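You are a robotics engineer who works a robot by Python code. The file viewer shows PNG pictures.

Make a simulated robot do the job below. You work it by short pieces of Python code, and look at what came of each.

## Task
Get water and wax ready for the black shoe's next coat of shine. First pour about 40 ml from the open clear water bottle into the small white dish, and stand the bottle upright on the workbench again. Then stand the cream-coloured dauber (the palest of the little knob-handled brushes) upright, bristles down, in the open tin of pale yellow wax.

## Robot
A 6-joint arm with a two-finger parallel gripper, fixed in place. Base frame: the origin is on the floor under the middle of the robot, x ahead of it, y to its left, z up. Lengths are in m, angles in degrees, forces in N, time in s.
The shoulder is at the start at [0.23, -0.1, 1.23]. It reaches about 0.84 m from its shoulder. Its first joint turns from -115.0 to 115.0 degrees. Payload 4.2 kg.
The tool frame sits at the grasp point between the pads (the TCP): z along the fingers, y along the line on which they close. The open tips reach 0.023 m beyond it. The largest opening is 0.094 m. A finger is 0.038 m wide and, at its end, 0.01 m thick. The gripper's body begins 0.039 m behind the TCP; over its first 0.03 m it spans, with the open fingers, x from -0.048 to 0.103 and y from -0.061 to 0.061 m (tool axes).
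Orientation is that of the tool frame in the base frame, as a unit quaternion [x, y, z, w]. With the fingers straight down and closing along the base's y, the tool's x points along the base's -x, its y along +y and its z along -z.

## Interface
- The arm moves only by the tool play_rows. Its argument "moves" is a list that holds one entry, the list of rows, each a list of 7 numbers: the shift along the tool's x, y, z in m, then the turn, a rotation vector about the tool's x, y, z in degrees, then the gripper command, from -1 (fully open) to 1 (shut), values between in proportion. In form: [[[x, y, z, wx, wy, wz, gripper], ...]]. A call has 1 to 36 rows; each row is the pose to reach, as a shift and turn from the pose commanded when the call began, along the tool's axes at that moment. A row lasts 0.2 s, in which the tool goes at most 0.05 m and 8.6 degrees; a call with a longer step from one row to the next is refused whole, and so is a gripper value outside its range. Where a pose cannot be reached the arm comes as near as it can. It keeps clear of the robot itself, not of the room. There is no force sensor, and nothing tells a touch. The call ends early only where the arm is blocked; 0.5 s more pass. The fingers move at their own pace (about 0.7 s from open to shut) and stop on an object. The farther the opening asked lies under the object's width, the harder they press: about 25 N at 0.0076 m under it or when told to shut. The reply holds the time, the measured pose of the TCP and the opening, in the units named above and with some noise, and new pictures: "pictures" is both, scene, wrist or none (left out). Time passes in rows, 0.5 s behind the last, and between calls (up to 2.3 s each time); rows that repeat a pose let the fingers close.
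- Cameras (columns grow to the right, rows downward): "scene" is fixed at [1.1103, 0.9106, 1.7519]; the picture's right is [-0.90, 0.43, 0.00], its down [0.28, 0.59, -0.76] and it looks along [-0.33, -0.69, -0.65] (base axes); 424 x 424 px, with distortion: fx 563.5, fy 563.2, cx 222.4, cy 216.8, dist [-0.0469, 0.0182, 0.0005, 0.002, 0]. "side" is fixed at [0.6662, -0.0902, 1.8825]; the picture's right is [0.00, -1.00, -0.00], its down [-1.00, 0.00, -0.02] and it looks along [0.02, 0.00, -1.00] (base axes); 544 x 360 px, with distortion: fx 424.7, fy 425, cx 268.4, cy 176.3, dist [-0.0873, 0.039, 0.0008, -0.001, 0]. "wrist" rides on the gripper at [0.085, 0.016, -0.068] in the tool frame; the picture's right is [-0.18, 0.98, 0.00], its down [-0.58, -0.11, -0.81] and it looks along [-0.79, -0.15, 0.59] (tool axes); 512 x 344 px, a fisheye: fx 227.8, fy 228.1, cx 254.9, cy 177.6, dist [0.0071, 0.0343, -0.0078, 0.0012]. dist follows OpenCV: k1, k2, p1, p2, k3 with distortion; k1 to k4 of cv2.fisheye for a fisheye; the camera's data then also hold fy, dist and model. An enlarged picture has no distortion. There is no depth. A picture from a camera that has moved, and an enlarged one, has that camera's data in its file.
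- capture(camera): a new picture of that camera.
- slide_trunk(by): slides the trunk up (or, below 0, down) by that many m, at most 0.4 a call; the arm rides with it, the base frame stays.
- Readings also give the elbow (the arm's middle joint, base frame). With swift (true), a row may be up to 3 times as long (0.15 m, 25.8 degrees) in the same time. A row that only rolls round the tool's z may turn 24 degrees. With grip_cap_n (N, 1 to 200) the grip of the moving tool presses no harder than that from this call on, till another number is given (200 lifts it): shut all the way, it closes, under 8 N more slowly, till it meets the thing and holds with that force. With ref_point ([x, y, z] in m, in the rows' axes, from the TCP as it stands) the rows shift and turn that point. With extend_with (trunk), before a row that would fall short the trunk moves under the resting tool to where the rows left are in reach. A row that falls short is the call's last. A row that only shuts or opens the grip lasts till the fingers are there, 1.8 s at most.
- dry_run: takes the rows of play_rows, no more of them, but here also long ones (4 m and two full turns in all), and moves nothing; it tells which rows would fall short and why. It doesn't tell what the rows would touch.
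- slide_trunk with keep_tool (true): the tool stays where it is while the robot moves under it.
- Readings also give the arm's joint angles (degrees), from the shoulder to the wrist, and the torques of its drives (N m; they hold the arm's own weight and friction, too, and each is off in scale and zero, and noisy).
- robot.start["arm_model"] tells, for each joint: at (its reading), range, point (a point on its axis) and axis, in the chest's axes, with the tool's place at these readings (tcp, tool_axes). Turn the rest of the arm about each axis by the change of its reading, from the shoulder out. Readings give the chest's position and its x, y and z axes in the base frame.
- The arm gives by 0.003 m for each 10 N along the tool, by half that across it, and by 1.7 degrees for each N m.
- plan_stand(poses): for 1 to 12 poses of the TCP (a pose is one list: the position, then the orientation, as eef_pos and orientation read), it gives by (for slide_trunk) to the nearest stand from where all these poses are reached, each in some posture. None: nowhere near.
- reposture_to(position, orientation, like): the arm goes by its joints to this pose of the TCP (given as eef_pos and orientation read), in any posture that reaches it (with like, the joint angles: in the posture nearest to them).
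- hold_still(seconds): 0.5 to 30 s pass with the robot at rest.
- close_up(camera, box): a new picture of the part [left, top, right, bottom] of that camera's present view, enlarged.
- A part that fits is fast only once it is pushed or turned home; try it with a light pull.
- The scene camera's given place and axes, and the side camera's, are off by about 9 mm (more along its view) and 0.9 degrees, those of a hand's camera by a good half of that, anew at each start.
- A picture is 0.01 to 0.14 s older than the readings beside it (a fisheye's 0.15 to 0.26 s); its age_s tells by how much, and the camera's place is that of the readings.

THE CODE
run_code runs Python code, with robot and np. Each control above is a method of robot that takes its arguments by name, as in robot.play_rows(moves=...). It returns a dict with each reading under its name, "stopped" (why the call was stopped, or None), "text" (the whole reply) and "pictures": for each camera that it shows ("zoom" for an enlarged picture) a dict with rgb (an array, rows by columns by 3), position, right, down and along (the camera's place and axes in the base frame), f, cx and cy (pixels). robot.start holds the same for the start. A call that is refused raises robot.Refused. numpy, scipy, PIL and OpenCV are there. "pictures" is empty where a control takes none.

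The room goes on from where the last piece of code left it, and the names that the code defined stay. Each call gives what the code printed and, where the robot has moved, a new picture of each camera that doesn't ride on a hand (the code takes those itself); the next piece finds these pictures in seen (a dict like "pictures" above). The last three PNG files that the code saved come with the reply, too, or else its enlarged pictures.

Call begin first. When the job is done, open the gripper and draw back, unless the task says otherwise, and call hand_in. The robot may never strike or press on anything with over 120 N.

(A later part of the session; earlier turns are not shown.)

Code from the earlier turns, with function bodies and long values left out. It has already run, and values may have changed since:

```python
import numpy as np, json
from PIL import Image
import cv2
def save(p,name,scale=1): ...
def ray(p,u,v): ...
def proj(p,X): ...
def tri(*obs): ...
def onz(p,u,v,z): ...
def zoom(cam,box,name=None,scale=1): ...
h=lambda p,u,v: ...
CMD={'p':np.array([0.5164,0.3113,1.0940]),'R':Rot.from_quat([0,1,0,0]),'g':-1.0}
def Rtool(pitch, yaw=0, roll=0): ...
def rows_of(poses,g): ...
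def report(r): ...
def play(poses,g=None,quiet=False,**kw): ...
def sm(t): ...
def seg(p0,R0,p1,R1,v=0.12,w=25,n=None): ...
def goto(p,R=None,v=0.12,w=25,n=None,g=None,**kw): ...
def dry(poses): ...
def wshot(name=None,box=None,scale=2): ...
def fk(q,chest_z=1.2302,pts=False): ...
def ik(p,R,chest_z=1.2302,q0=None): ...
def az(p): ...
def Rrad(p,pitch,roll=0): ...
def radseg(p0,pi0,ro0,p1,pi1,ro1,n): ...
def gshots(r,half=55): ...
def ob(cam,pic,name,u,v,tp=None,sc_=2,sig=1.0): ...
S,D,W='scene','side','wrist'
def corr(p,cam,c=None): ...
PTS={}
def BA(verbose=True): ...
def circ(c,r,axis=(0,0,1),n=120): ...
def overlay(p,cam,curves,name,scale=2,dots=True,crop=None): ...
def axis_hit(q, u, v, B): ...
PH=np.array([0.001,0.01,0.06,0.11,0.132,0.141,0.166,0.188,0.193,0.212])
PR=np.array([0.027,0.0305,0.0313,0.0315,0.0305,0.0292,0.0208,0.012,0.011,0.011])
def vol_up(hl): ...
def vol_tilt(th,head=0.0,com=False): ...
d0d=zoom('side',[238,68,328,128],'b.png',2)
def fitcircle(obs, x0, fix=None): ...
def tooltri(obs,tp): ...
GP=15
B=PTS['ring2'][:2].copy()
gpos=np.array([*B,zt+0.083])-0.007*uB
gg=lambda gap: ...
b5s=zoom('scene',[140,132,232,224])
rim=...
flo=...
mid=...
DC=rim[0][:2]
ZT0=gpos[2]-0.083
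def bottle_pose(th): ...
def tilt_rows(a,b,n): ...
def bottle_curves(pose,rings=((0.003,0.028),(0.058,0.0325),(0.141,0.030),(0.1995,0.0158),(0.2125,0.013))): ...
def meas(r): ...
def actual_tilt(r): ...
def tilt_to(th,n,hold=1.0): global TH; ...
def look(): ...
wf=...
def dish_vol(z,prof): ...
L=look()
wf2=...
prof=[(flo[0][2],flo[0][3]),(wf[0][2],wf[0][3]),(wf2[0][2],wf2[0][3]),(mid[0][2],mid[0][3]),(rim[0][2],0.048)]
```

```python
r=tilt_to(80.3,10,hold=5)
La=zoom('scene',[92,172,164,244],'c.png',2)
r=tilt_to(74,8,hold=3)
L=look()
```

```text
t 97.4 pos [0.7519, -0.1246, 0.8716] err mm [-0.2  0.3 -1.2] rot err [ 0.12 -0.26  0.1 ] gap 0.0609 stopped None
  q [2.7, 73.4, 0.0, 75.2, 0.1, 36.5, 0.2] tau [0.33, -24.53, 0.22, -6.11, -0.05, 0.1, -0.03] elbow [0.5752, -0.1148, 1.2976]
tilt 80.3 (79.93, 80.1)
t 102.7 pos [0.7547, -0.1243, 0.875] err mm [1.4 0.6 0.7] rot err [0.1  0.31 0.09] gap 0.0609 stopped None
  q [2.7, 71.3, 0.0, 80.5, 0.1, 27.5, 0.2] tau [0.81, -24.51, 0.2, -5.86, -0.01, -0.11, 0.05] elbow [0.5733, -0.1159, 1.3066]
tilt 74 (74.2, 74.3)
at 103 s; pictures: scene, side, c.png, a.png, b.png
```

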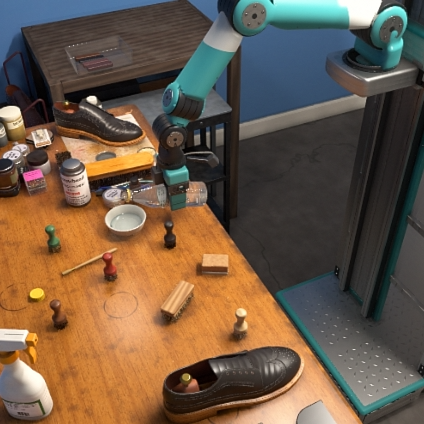

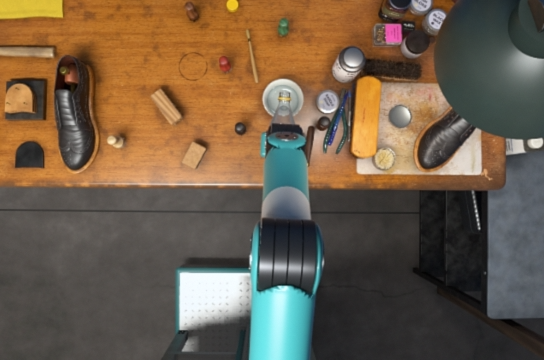

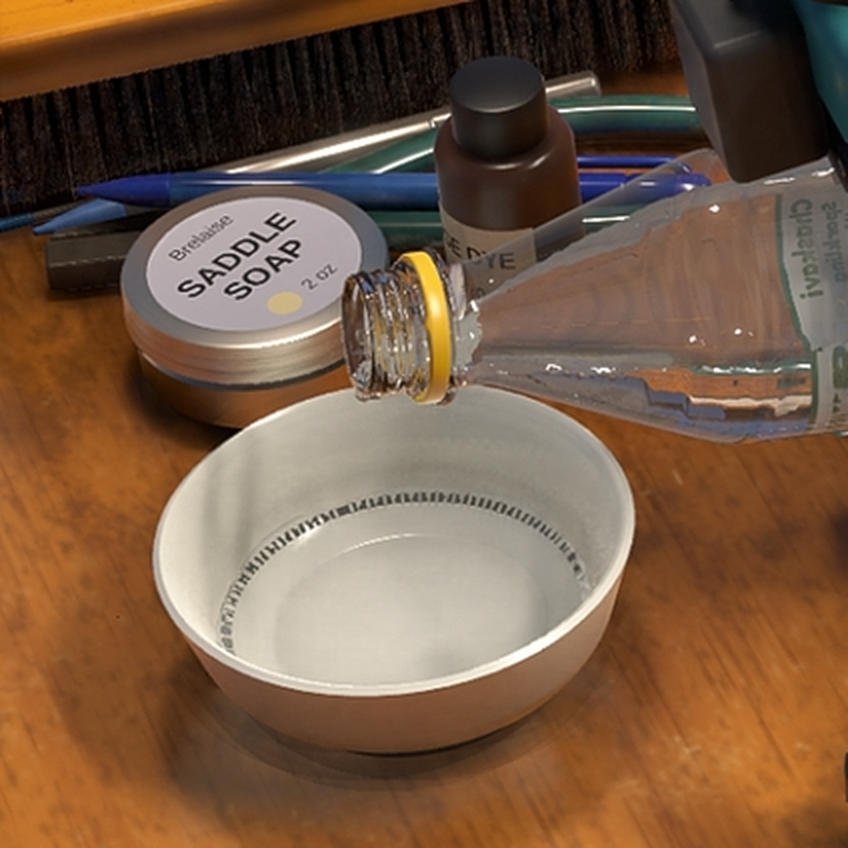

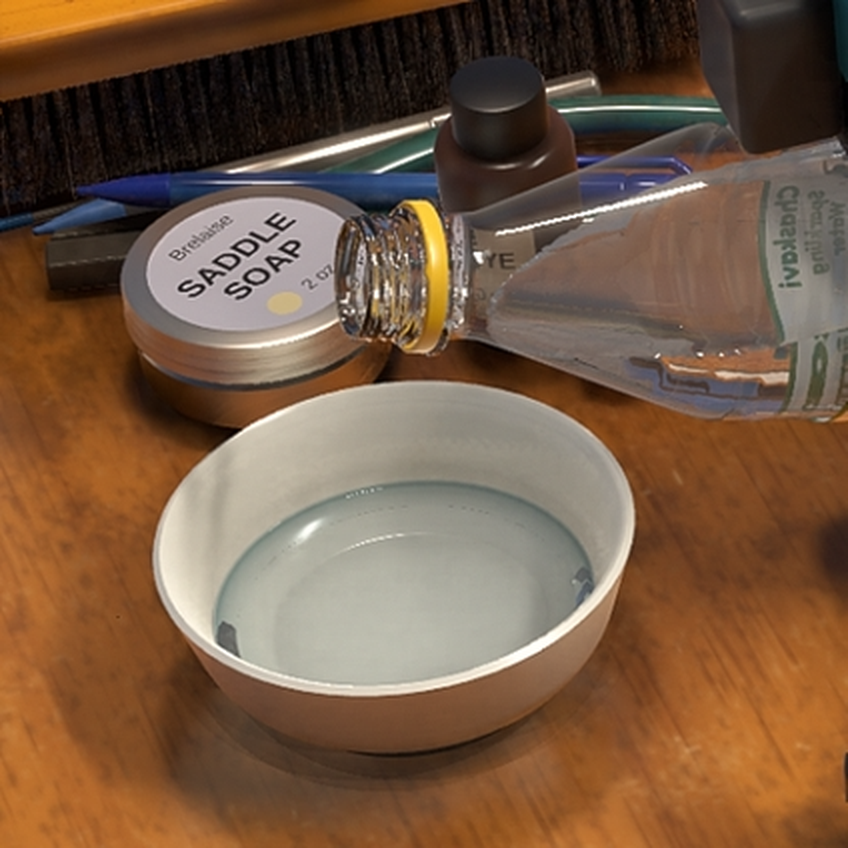

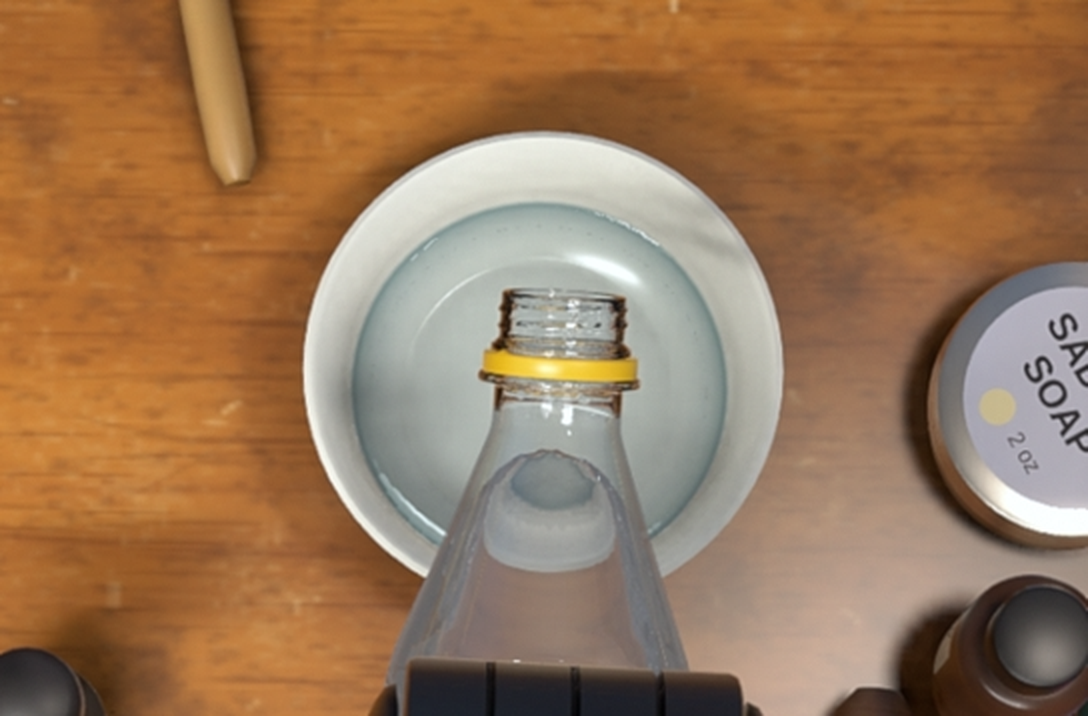

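```python
wf3=fitcircle([(S,L[0],[(216,610),(420,481),(595,575),(280,523),(540,509)]),(D,L[1],[(353,390),(727,390),(540,202),(408,257),(672,257)])],[*DC,0.815,0.039]); print(wf3)
prof=[(flo[0][2],flo[0][3]),(wf[0][2],wf[0][3]),(wf2[0][2],wf2[0][3]),(wf3[0][2],wf3[0][3]),(mid[0][2],mid[0][3]),(rim[0][2],0.048)]
print([(z,round(dish_vol(z,prof),1)) for z in (wf3[0][2],0.816,0.817,0.818)])
r=tilt_to(62,8,hold=1)
r=tilt_to(0,36,hold=4)
b6s=zoom('scene',[140,132,232,224],'a.png',2); b6pose=meas(r)
d2s=zoom('scene',[92,172,204,254],'b.png',2); d2d=zoom('side',[225,65,335,175],'c.png',2)
```

```text
(array([ 0.8806, -0.1313,  0.8149,  0.0398]), array([ 0.2,  0.2,  0.5,  0.3, -0.6, -0.1, -0.2,  0.1, -0.3, -0.1]))
[(np.float64(0.8149), np.float64(32.8)), (0.816, np.float64(38.4)), (0.817, np.float64(43.5)), (0.818, np.float64(48.9))]
t 105.5 pos [0.7598, -0.1255, 0.8883] err mm [-0.1 -0.2  0.9] rot err [-0.06 -0.1   0.24] gap 0.0609 stopped None
  q [2.8, 67.2, 0.0, 89.9, -0.1, 9.9, 0.2] tau [0.64, -23.41, 0.42, -5.77, -0.02, -0.44, -0.05] elbow [0.5638, -0.1156, 1.3342]
tilt 62 (61.79, 62.0)
t 116.8 pos [0.7247, -0.1046, 0.9022] err mm [0.  0.  0.3] rot err [ 0.24  0.43 -0.05] gap 0.0609 stopped None
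  q [0.7, 79.1, 0.0, 112.4, -1.1, -86.1, -1.2] tau [0.68, -21.49, 0.15, -1.52, -0.15, -1.95, 0.01] elbow [0.5784, -0.1041, 1.2574]
tilt 0 (0.33, 0.4)
at 117 s; pictures: scene, side, a.png, b.png, c.png
```

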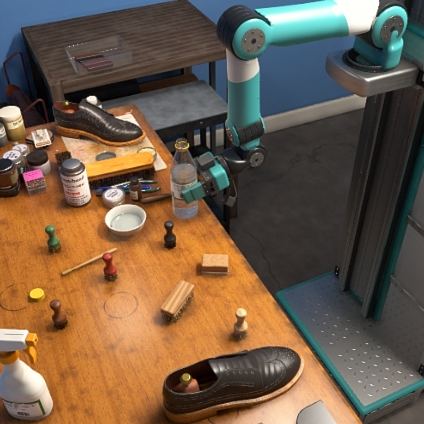

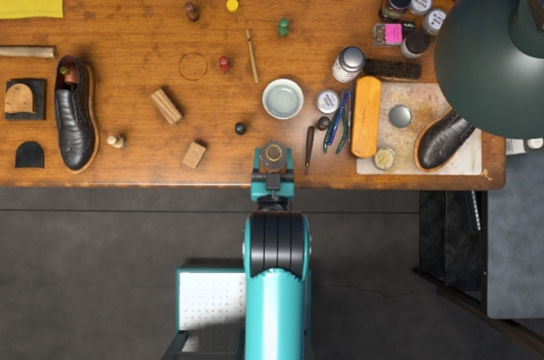

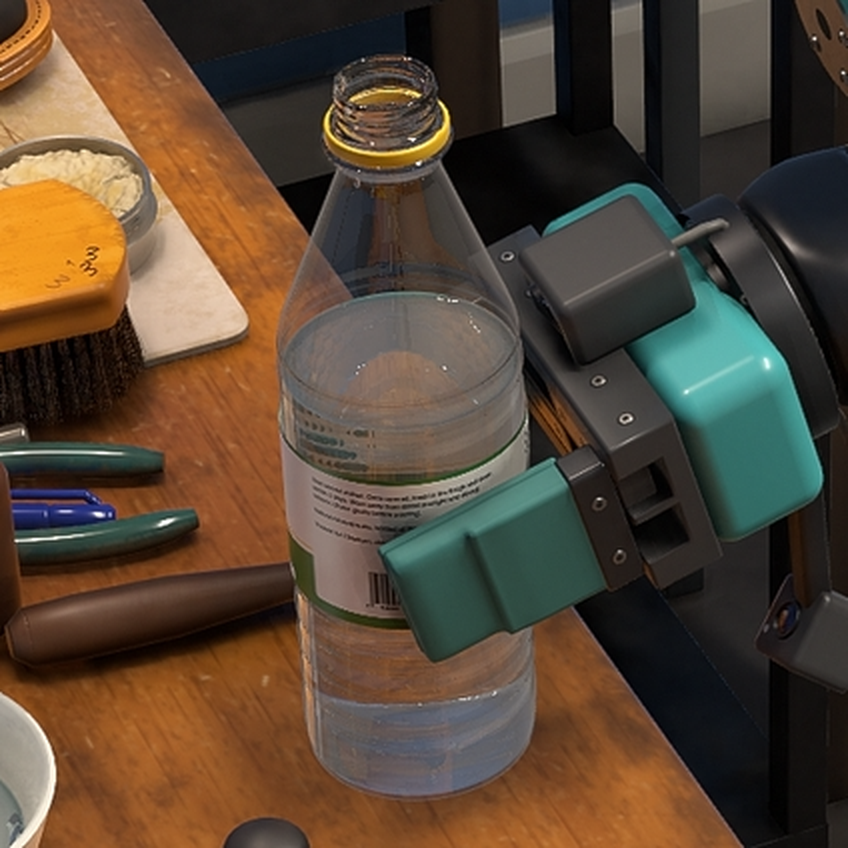

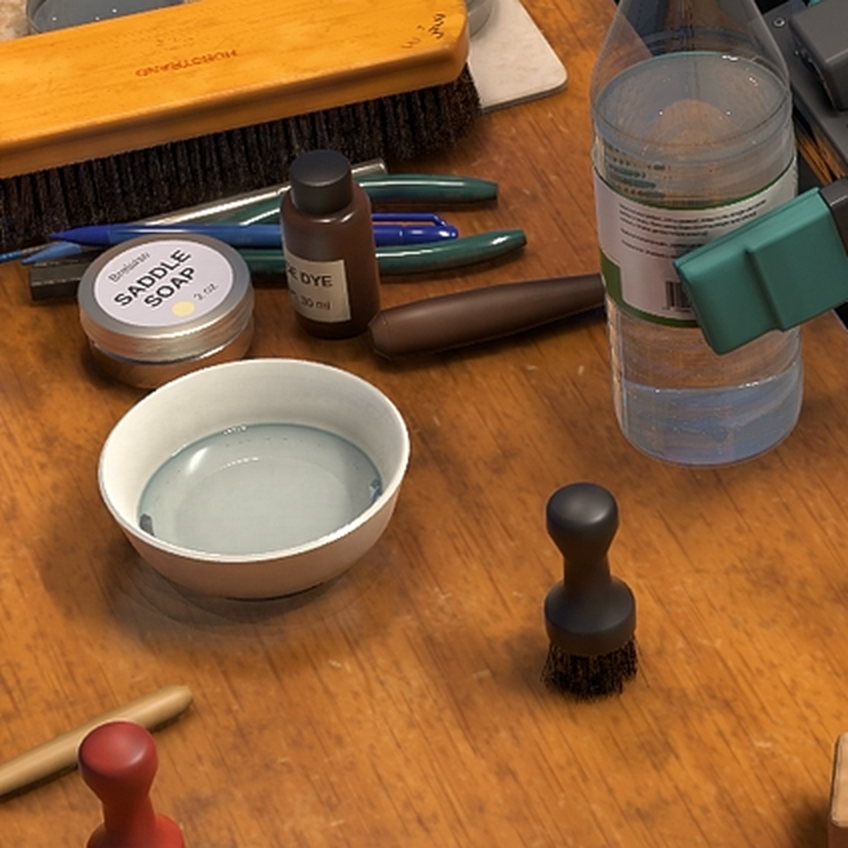

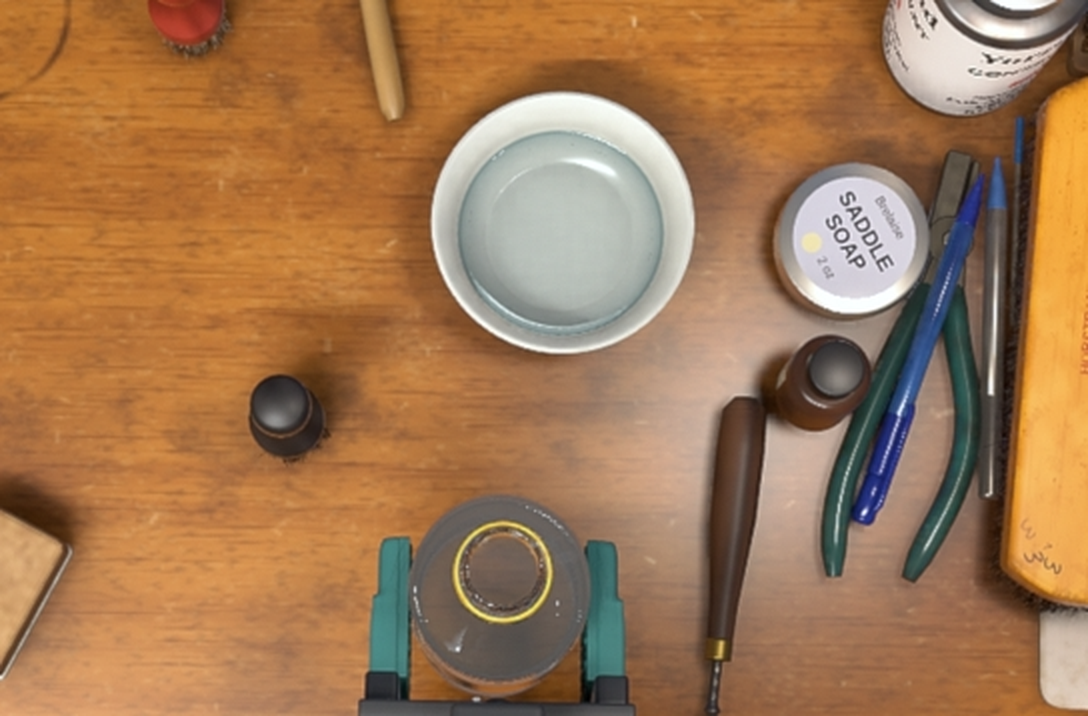

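```python
def level(pic,vfar,vring):
    # height of the water line on the bottle from its far edge, relative to the yellow ring's centre
    q=corr(pic,S); zs=np.linspace(0.11,0.15,81); out=[]
    c0=np.array([*B,ZT0+0.02])
    vr=(proj(q,c0+[0,0,0.1995])[0,1]+.5)*2-.5
    for hh in zs:
        out.append((proj(q,circ(c0+[0,0,hh],np.interp(hh,PH,PR)+0.0005))[:,1].min()+.5)*2-.5-vr)
    return float(np.interp(-(vfar-vring),-np.array(out),zs))
h0=level(b5s,258,130); h1=level(b6s,292,128.5)
print(h0,h1,vol_up(h0)-vol_up(h1))
A=np.hstack([b5s['rgb'][20:240,130:280],b6s['rgb'][20:240,130:280]])
Image.fromarray(A).resize((1200,880),Image.LANCZOS).save('a.png')
```

```text
0.13932672554030281 0.12702519242437285 35.32378595118712
at 117 s; pictures: a.png
```

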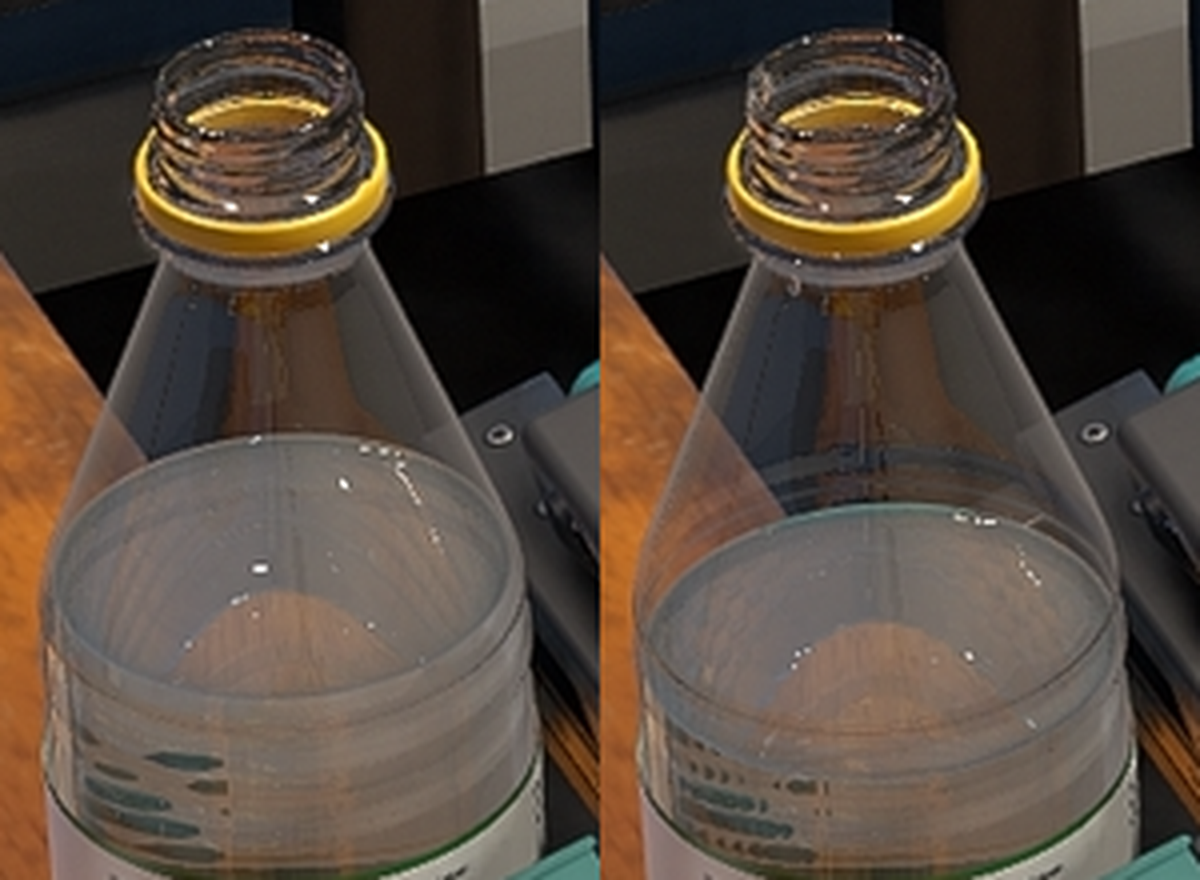

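```python
chk=zoom('side',[238,68,328,128]); sh=cv2.phaseCorrelate(d0d['rgb'][40:330,130:420,2].astype(np.float32),chk['rgb'][40:330,130:420,2].astype(np.float32))[0]; print('dish shift px',sh)
assert np.hypot(*sh)<3
r=tilt_to(62,36,hold=0.5)
r=tilt_to(74,16,hold=1.5)
r=tilt_to(80.6,10,hold=2.2)
r=tilt_to(74,8,hold=3)
L=look()
```

```text
dish shift px (-0.002591368803138039, 0.020430132724982286)
t 124.7 pos [0.7596, -0.1251, 0.8877] err mm [-0.3  0.2  0.3] rot err [ 0.27 -0.22  0.08] gap 0.0609 stopped None
  q [2.6, 67.2, 0.0, 90.1, 0.3, 9.5, 0.2] tau [0.52, -24.1, 0.55, -4.92, -0.05, -0.47, -0.02] elbow [0.5707, -0.1117, 1.3297]
tilt 62 (61.67, 61.8)
t 129.7 pos [0.7538, -0.1245, 0.8742] err mm [ 0.5  0.4 -0.1] rot err [ 0.2  -0.27  0.09] gap 0.0609 stopped None
  q [2.6, 71.1, 0.0, 81.0, 0.3, 26.8, 0.1] tau [0.3, -24.17, 0.17, -5.88, -0.05, -0.05, 0.04] elbow [0.5705, -0.1146, 1.3096]
tilt 74 (73.62, 73.9)
t 134.2 pos [0.7522, -0.1256, 0.8735] err mm [ 0.2 -0.7  0. ] rot err [-0.22 -0.21  0.09] gap 0.061 stopped None
  q [2.8, 73.4, 0.0, 74.9, -0.2, 37.1, 0.1] tau [0.46, -24.95, 0.11, -6.27, -0.02, 0.04, -0.04] elbow [0.5748, -0.1145, 1.2933]
tilt 80.6 (80.28, 80.4)
t 139.1 pos [0.7537, -0.1243, 0.8732] err mm [ 0.4  0.6 -1.1] rot err [ 0.1   0.31 -0.02] gap 0.061 stopped None
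  q [2.7, 71.4, 0.0, 80.3, 0.1, 27.5, 0.0] tau [0.46, -24.58, 0.42, -5.71, -0.04, -0.08, -0.04] elbow [0.5734, -0.1167, 1.3083]
tilt 74 (74.2, 74.2)
at 139 s; pictures: scene, side, a.png, b.png
```

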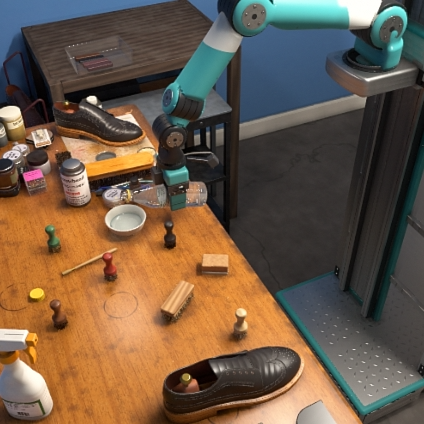

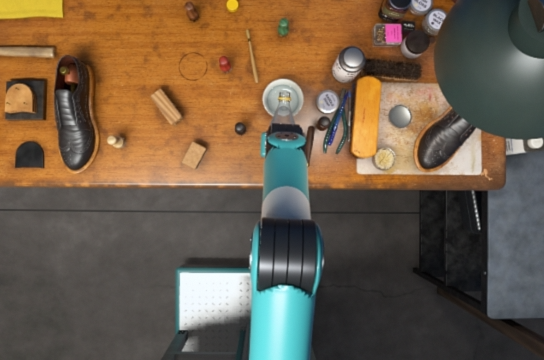

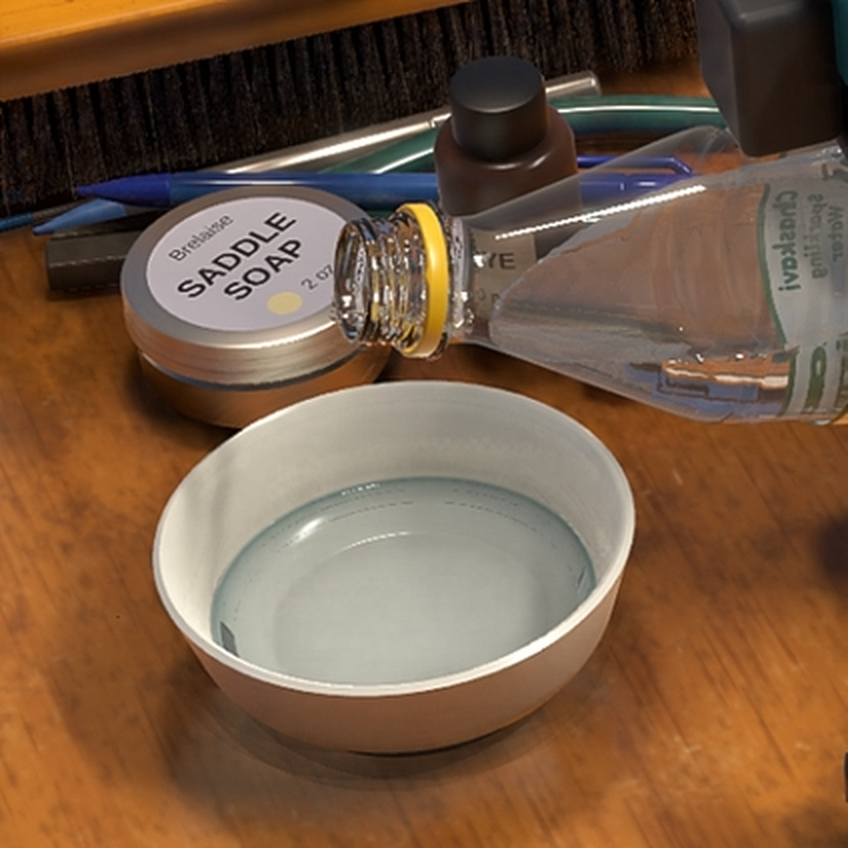

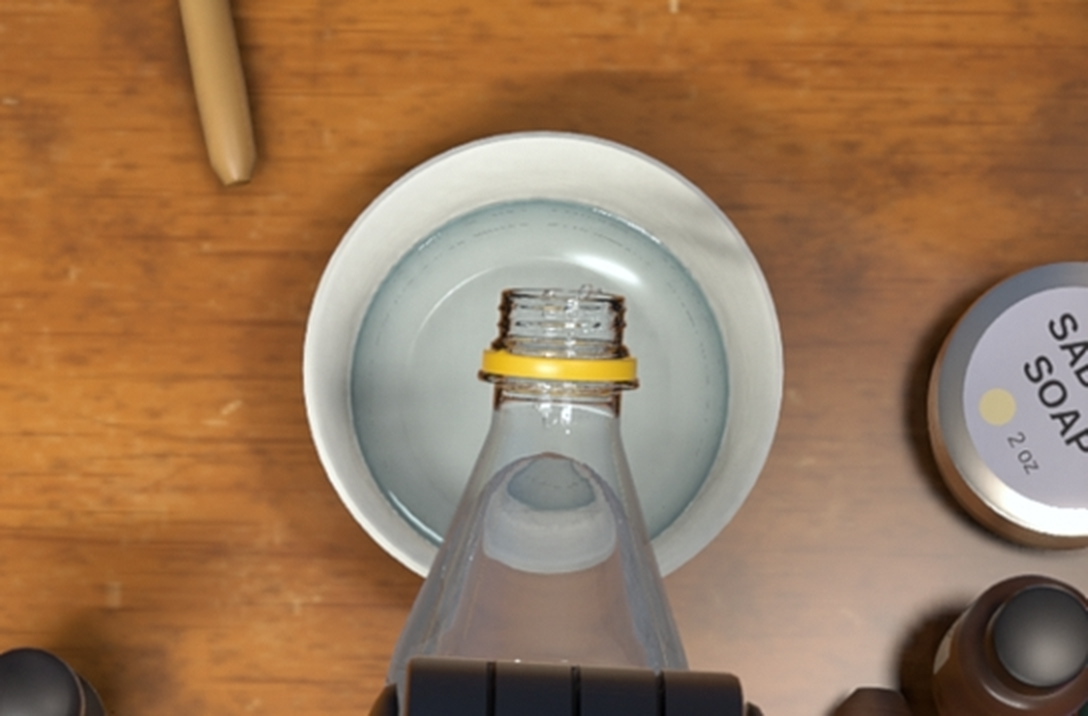

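```python
r=tilt_to(80.7,10,hold=2.0)
r=tilt_to(74,8,hold=3)
L=look()
```

```text
t 143.3 pos [0.7512, -0.1246, 0.8727] err mm [-0.8  0.3 -1. ] rot err [ 0.13 -0.32  0.1 ] gap 0.061 stopped None
  q [2.7, 73.4, 0.0, 75.1, 0.1, 37.0, 0.0] tau [0.43, -24.79, 0.38, -6.18, -0.06, 0.12, 0.05] elbow [0.5731, -0.1161, 1.2952]
tilt 80.7 (80.27, 80.5)
t 148.2 pos [0.7535, -0.1258, 0.8736] err mm [ 0.2 -0.9 -0.7] rot err [-0.02  0.31 -0.02] gap 0.061 stopped None
  q [2.8, 71.3, 0.0, 80.6, -0.2, 27.3, 0.0] tau [0.21, -24.46, 0.24, -5.7, -0.06, -0.07, -0.03] elbow [0.5751, -0.1158, 1.3051]
tilt 74 (74.2, 74.2)
at 148 s; pictures: scene, side, a.png, b.png
```

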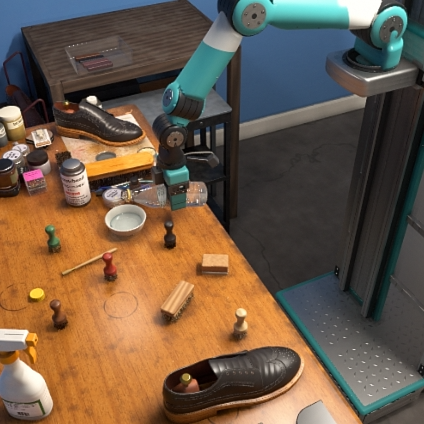

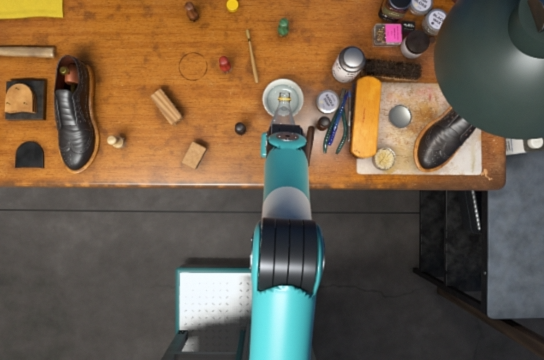

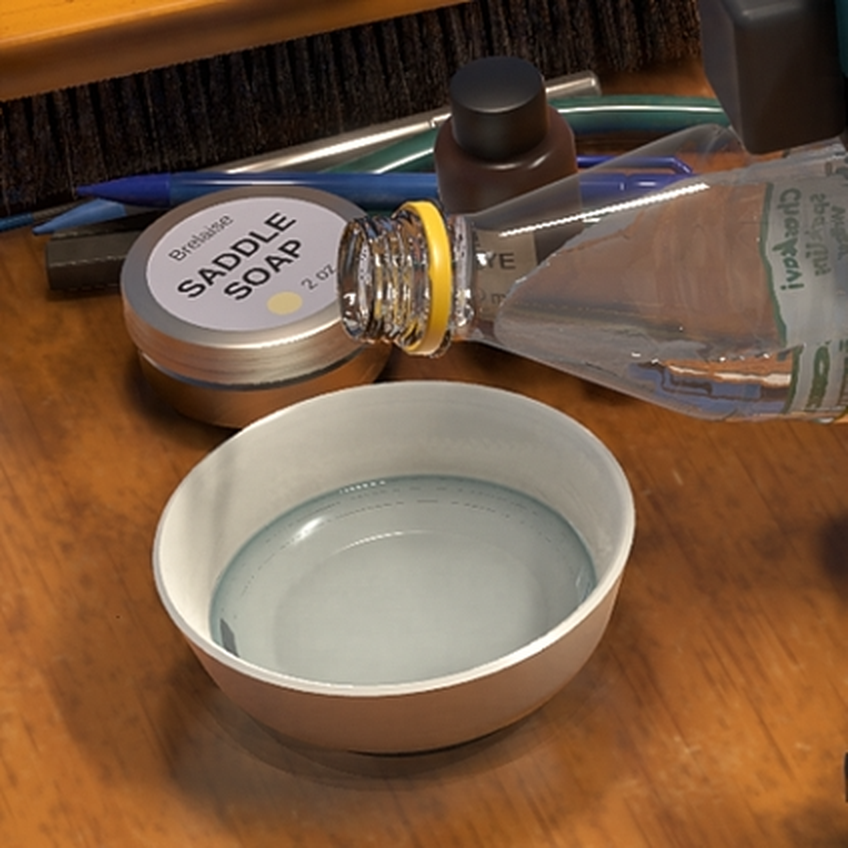

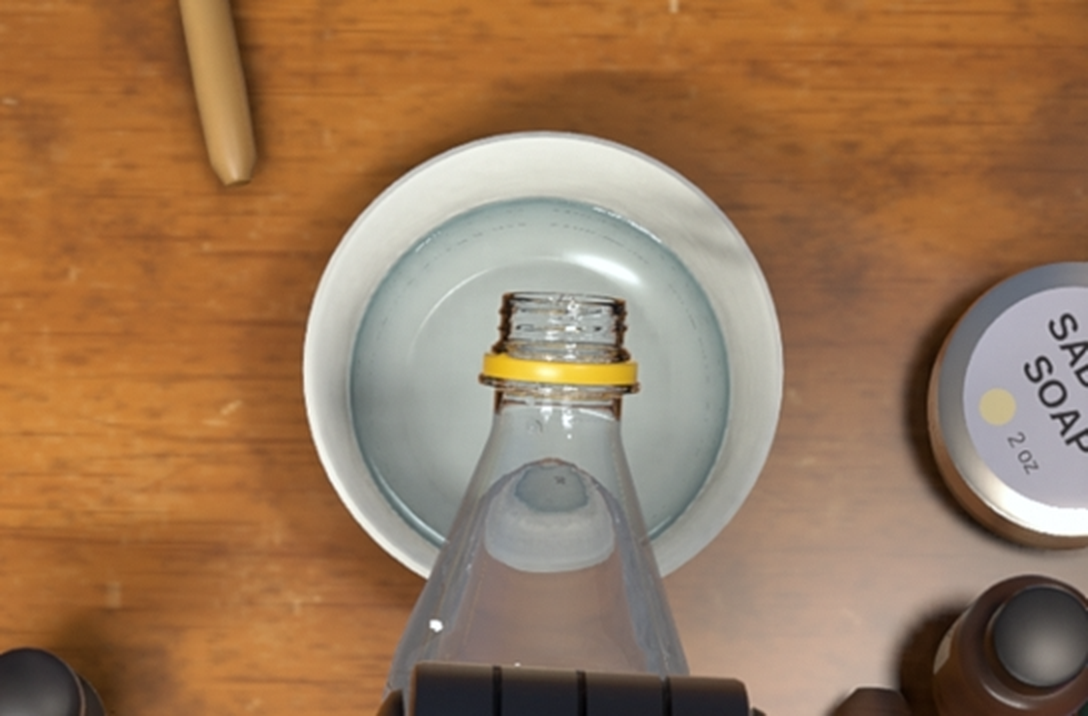

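```python
wf4=fitcircle([(S,L[0],[(211,605),(420,474),(598,570),(276,518),(543,503)]),(D,L[1],[(349,389),(731,389),(540,197),(405,253),(675,253)])],[*DC,0.816,0.040]); print(wf4, dish_vol(wf4[0][2],prof))
r=tilt_to(62,8,hold=2)
r=tilt_to(0,36,hold=4)
b7s=zoom('scene',[140,132,232,224]); 
A=np.hstack([b5s['rgb'][20:240,130:280],b7s['rgb'][20:240,130:280]])
Image.fromarray(A).resize((1200,880),Image.LANCZOS).save('a.png')
overlay(b7s,S,bottle_curves(meas(r)),'b.png')
```

```text
(array([ 0.8807, -0.1312,  0.8162,  0.0406]), array([ 0.4,  0.3,  0.4,  0.1, -0.5, -0. , -0.2, -0. , -0.2, -0.1])) 39.38306685323883
t 151.9 pos [0.759, -0.1269, 0.8882] err mm [-0.9 -1.6  0.8] rot err [-0.09  0.26 -0.11] gap 0.061 stopped None
  q [2.9, 67.2, 0.0, 89.9, -0.1, 10.0, -0.1] tau [0.5, -23.49, 0.36, -5.81, -0.09, -0.5, -0.01] elbow [0.568, -0.117, 1.331]
tilt 62 (62.14, 62.1)
t 163.3 pos [0.7245, -0.1045, 0.9015] err mm [-0.2  0.1 -0.4] rot err [ 0.17  0.11 -0.14] gap 0.0609 stopped None
  q [0.8, 79.3, 0.0, 112.5, -0.8, -86.6, -0.9] tau [0.6, -21.13, 0.19, -2.13, -0.08, -1.93, 0.01] elbow [0.5816, -0.1049, 1.2592]
tilt 0 (0.16, 0.2)
at 163 s; pictures: scene, side, a.png, b.png
```

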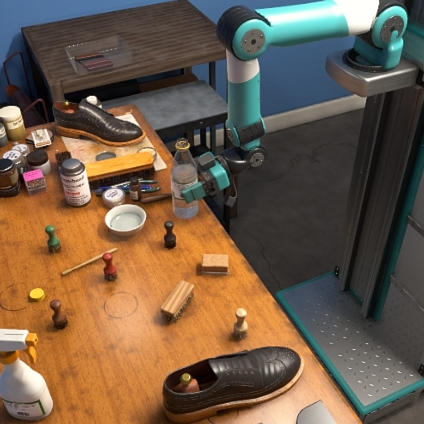

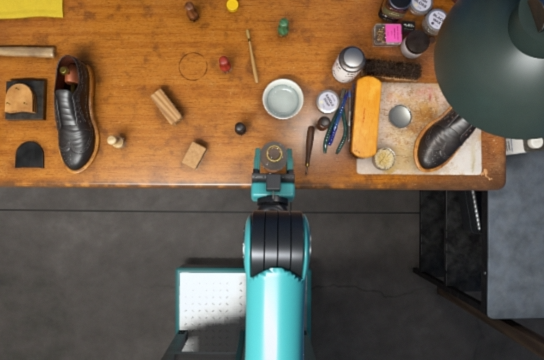

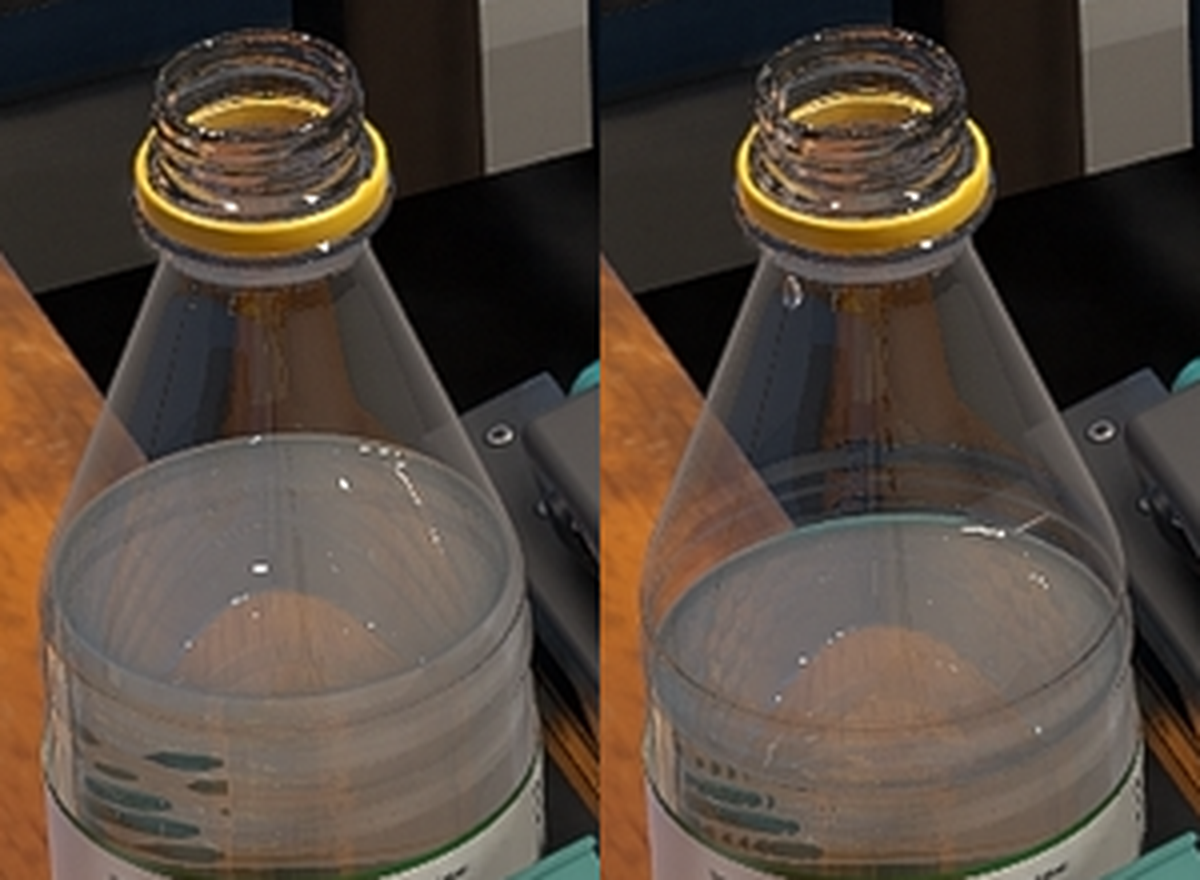

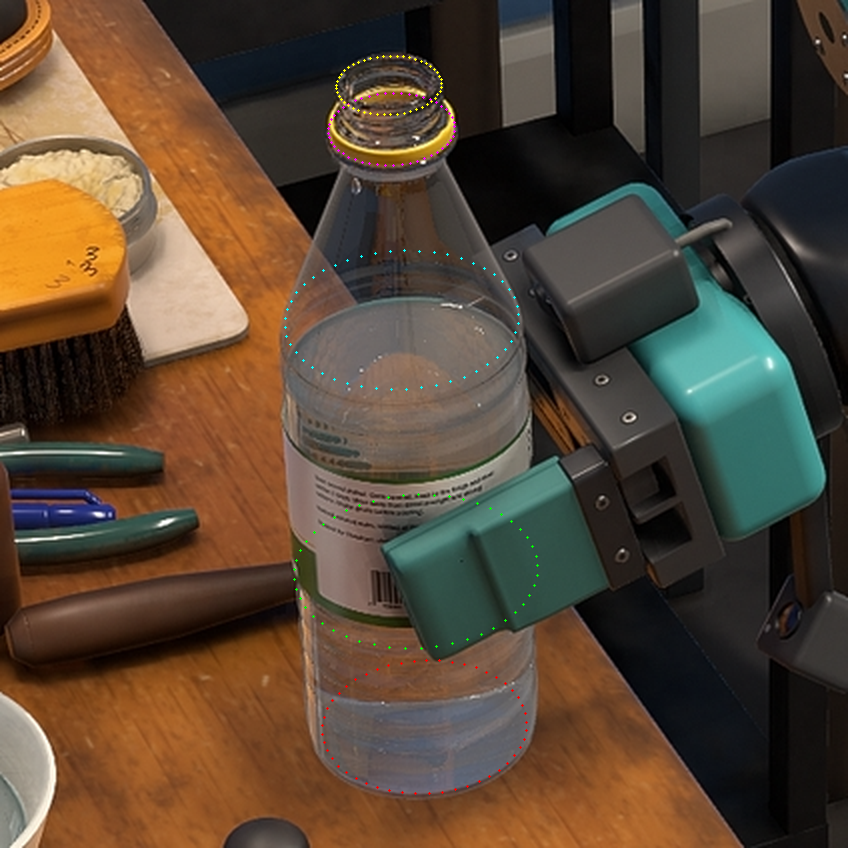

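```python
print('from bottle',vol_up(h0)-vol_up(level(b7s,296.5,128.5)))
B3=(PTS['ring'][:2]+PTS['ring2'][:2])/2; a3=az(B3); u3=np.array([np.cos(np.radians(a3)),np.sin(np.radians(a3)),0])
put=np.array([*B3,gpos[2]])-0.007*u3; print(B3,put)
p0=CMD['p'].copy()
r=play(radseg(p0,GP,0,put+[0,0,0.015],GP,0,10)+radseg(put+[0,0,0.015],GP,0,put+[0,0,-0.0005],GP,0,10))
r=robot.hold_still(seconds=0.5); report(r)
csn=[circ([*B3,ZT0+hh],rr,n=60) for hh,rr in [(0.0,0.028),(0.2125,0.013)]]
e=zoom('scene',[150,148,242,240]); overlay(e,S,csn,'a.png')
```

```text
from bottle 39.78871670541997
[ 0.72736122 -0.05829183] [ 0.72038522 -0.05887099  0.88187063]
t 167.4 pos [0.7202, -0.0587, 0.8835] err mm [-0.2  0.2  2.1] rot err [-0.01  0.2   0.14] gap 0.0609 stopped None
  q [-4.7, 82.5, 0.0, 109.8, -0.2, -87.2, -0.1] tau [0.36, -19.45, 0.66, -1.77, 0.06, -1.3, 0.03] elbow [0.5805, -0.0702, 1.2397]
t 167.9 pos [0.7203, -0.0586, 0.8835] err mm [-0.1  0.3  2.1] rot err [-0.08  0.2   0.05] gap 0.0609 stopped None
  q [-4.7, 82.5, 0.0, 109.8, -0.2, -87.1, -0.2] tau [0.72, -18.88, 0.27, -1.14, -0.17, -1.31, 0.04] elbow [0.5805, -0.0702, 1.2397]
at 168 s; pictures: scene, side, a.png
```

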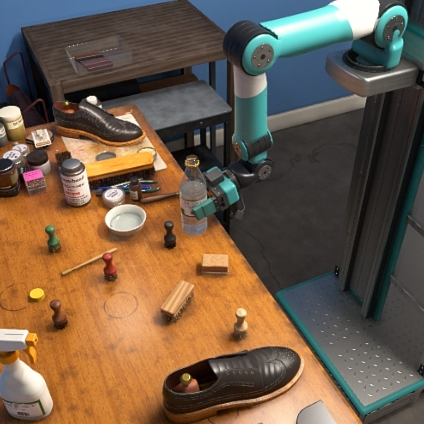

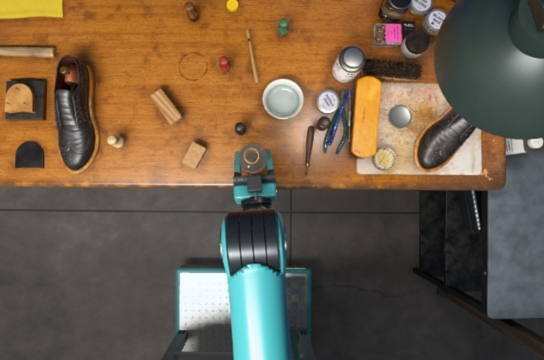

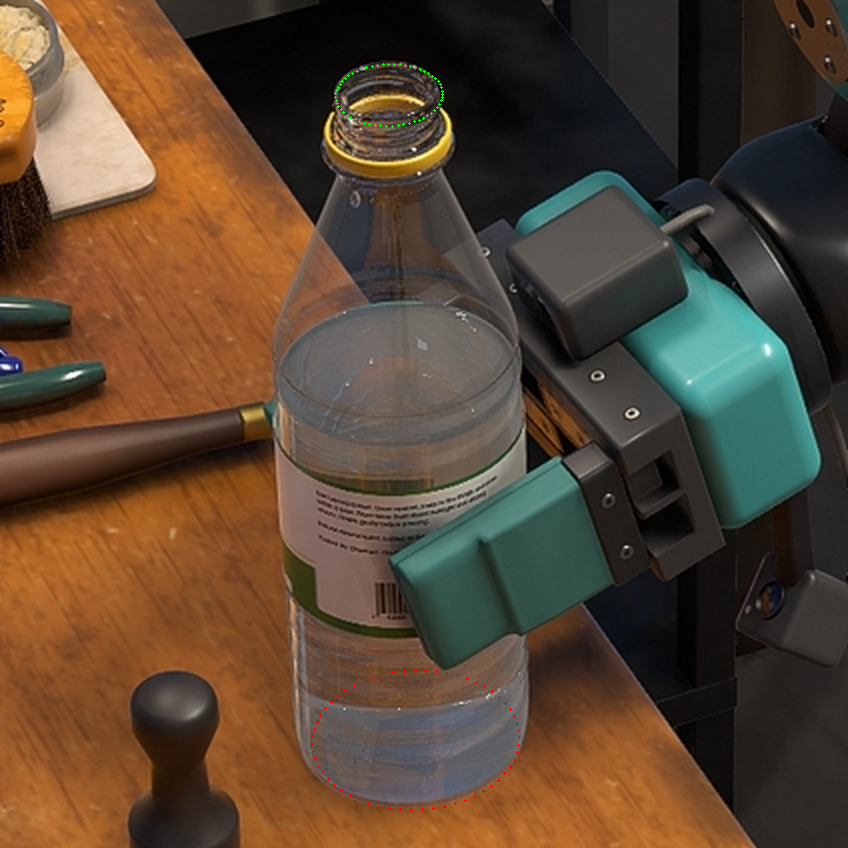

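```python
here=(CMD['p'].copy(),CMD['R'])
gs=[gg(x) for x in (0.056,0.061,0.066,0.071,0.078,0.086,0.0941,0.0941,0.0941)]
r=play([here]*len(gs),gs)
assert r['finger_gap']>0.09
back=here[0]-0.10*u3+[0,0,0.01]
r=play(radseg(here[0],GP,0,back,GP,0,10))
e=zoom('scene',[150,148,242,240]); overlay(e,S,csn,'a.png')
wshot('b.png');
```

```text
t 170.7 pos [0.7209, -0.0584, 0.881] err mm [ 0.5  0.5 -0.4] rot err [-0.06  0.05 -0.12] gap 0.094 stopped None
  q [-4.7, 82.8, 0.0, 109.6, -0.6, -87.4, -0.7] tau [0.77, -19.53, 0.23, -0.74, -0.08, -1.23, 0.04] elbow [0.5795, -0.0694, 1.2375]
t 173.1 pos [0.6198, -0.068, 0.8916] err mm [-0.9 -0.9  0.2] rot err [-0.06  0.05 -0.12] gap 0.094 stopped None
  q [-4.7, 85.6, 0.0, 126.0, -0.2, -106.6, -0.3] tau [0.11, -16.2, 0.56, 1.87, -0.13, -1.34, 0.0] elbow [0.5793, -0.0681, 1.2198]
at 173 s; pictures: scene, side, a.png, b.png
```

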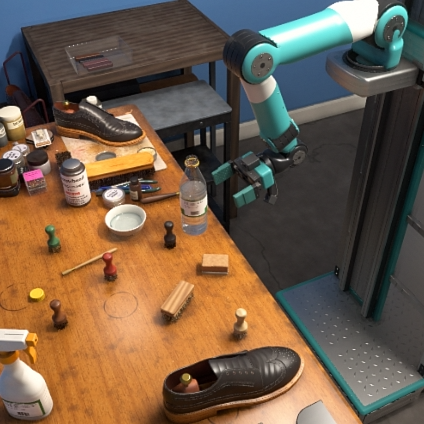

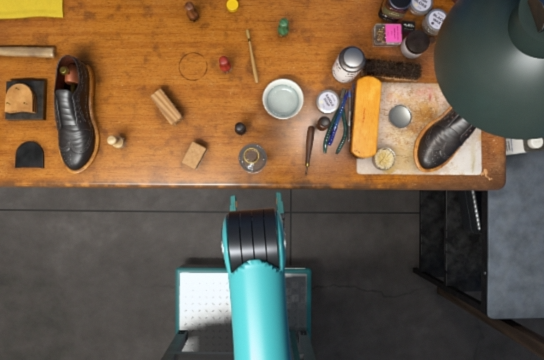

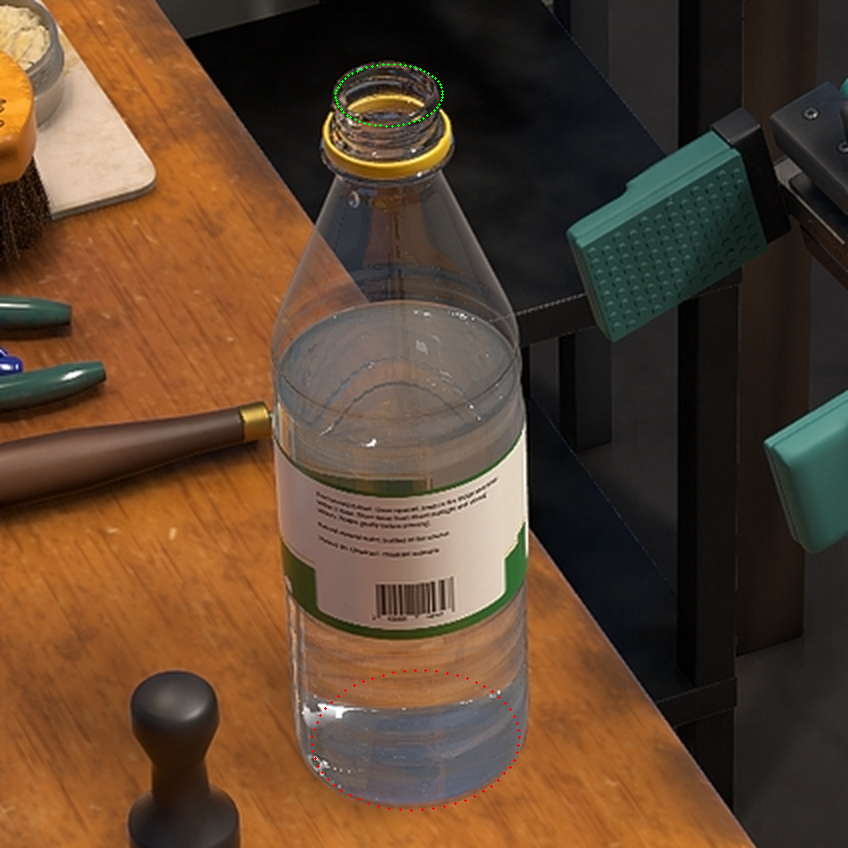

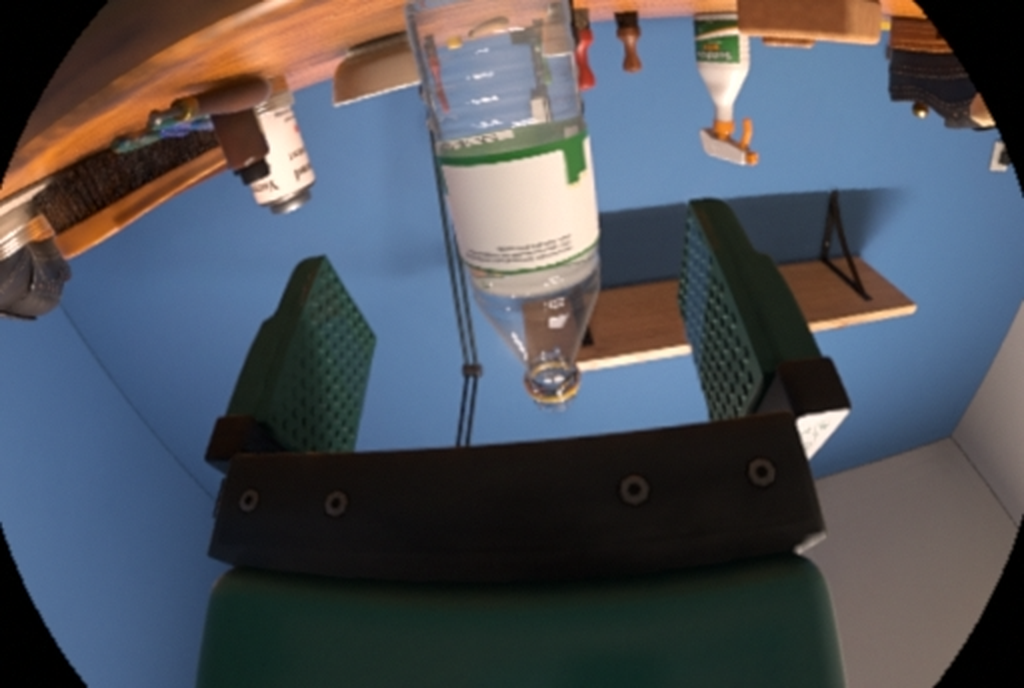

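```python
print(PTS['tin'],PTS['crack'],PTS['dauber'],PTS['three'])
p0=CMD['p'].copy(); m1=np.array([0.60,-0.16,0.97]); m2=np.array([0.62,-0.31,0.96]); t1=np.array([0.705,-0.37,0.915])
ps=radseg(p0,GP,0,m1,45,0,10)+radseg(m1,45,0,m2,80,0,12)+radseg(m2,80,0,t1,85,0,10)
dry(ps)
r=play(ps); r=robot.hold_still(seconds=0.5); report(r)
w10=wshot('a.png')
u,v=proj(corr(w10,W),PTS['tin'])[0]; w10a=wshot('b.png',[int(u-45),max(0,int(v-45)),int(u+45),int(v+45)])
g7s,g7d,g7pose=gshots(r,42); save(g7s,'c.png',2)
```

```text
[ 0.73493897 -0.38654764  0.82594267] [ 0.73481148 -0.38480188  0.82024584] [0.77303231 0.28036456 0.87087719] [ 0.7491303  -0.31416079  0.85183772]
every row is in reach
t 179.7 pos [0.7048, -0.3685, 0.9143] err mm [-0.2  1.5 -0.7] rot err [ 0.23  0.07 -0.3 ] gap 0.094 stopped None
  q [29.5, 66.7, 0.0, 81.3, 0.2, 27.1, -0.1] tau [0.09, -23.31, 0.5, -5.49, 0.04, -0.28, 0.05] elbow [0.5212, -0.2644, 1.335]
t 180.2 pos [0.7047, -0.3684, 0.9144] err mm [-0.3  1.6 -0.6] rot err [ 0.23  0.07 -0.3 ] gap 0.094 stopped None
  q [29.4, 66.6, 0.0, 81.5, 0.2, 27.0, -0.1] tau [0.52, -22.98, 0.66, -5.45, -0.03, -0.19, -0.02] elbow [0.5212, -0.2644, 1.335]
at 180 s; pictures: scene, side, a.png, b.png, c.png
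```

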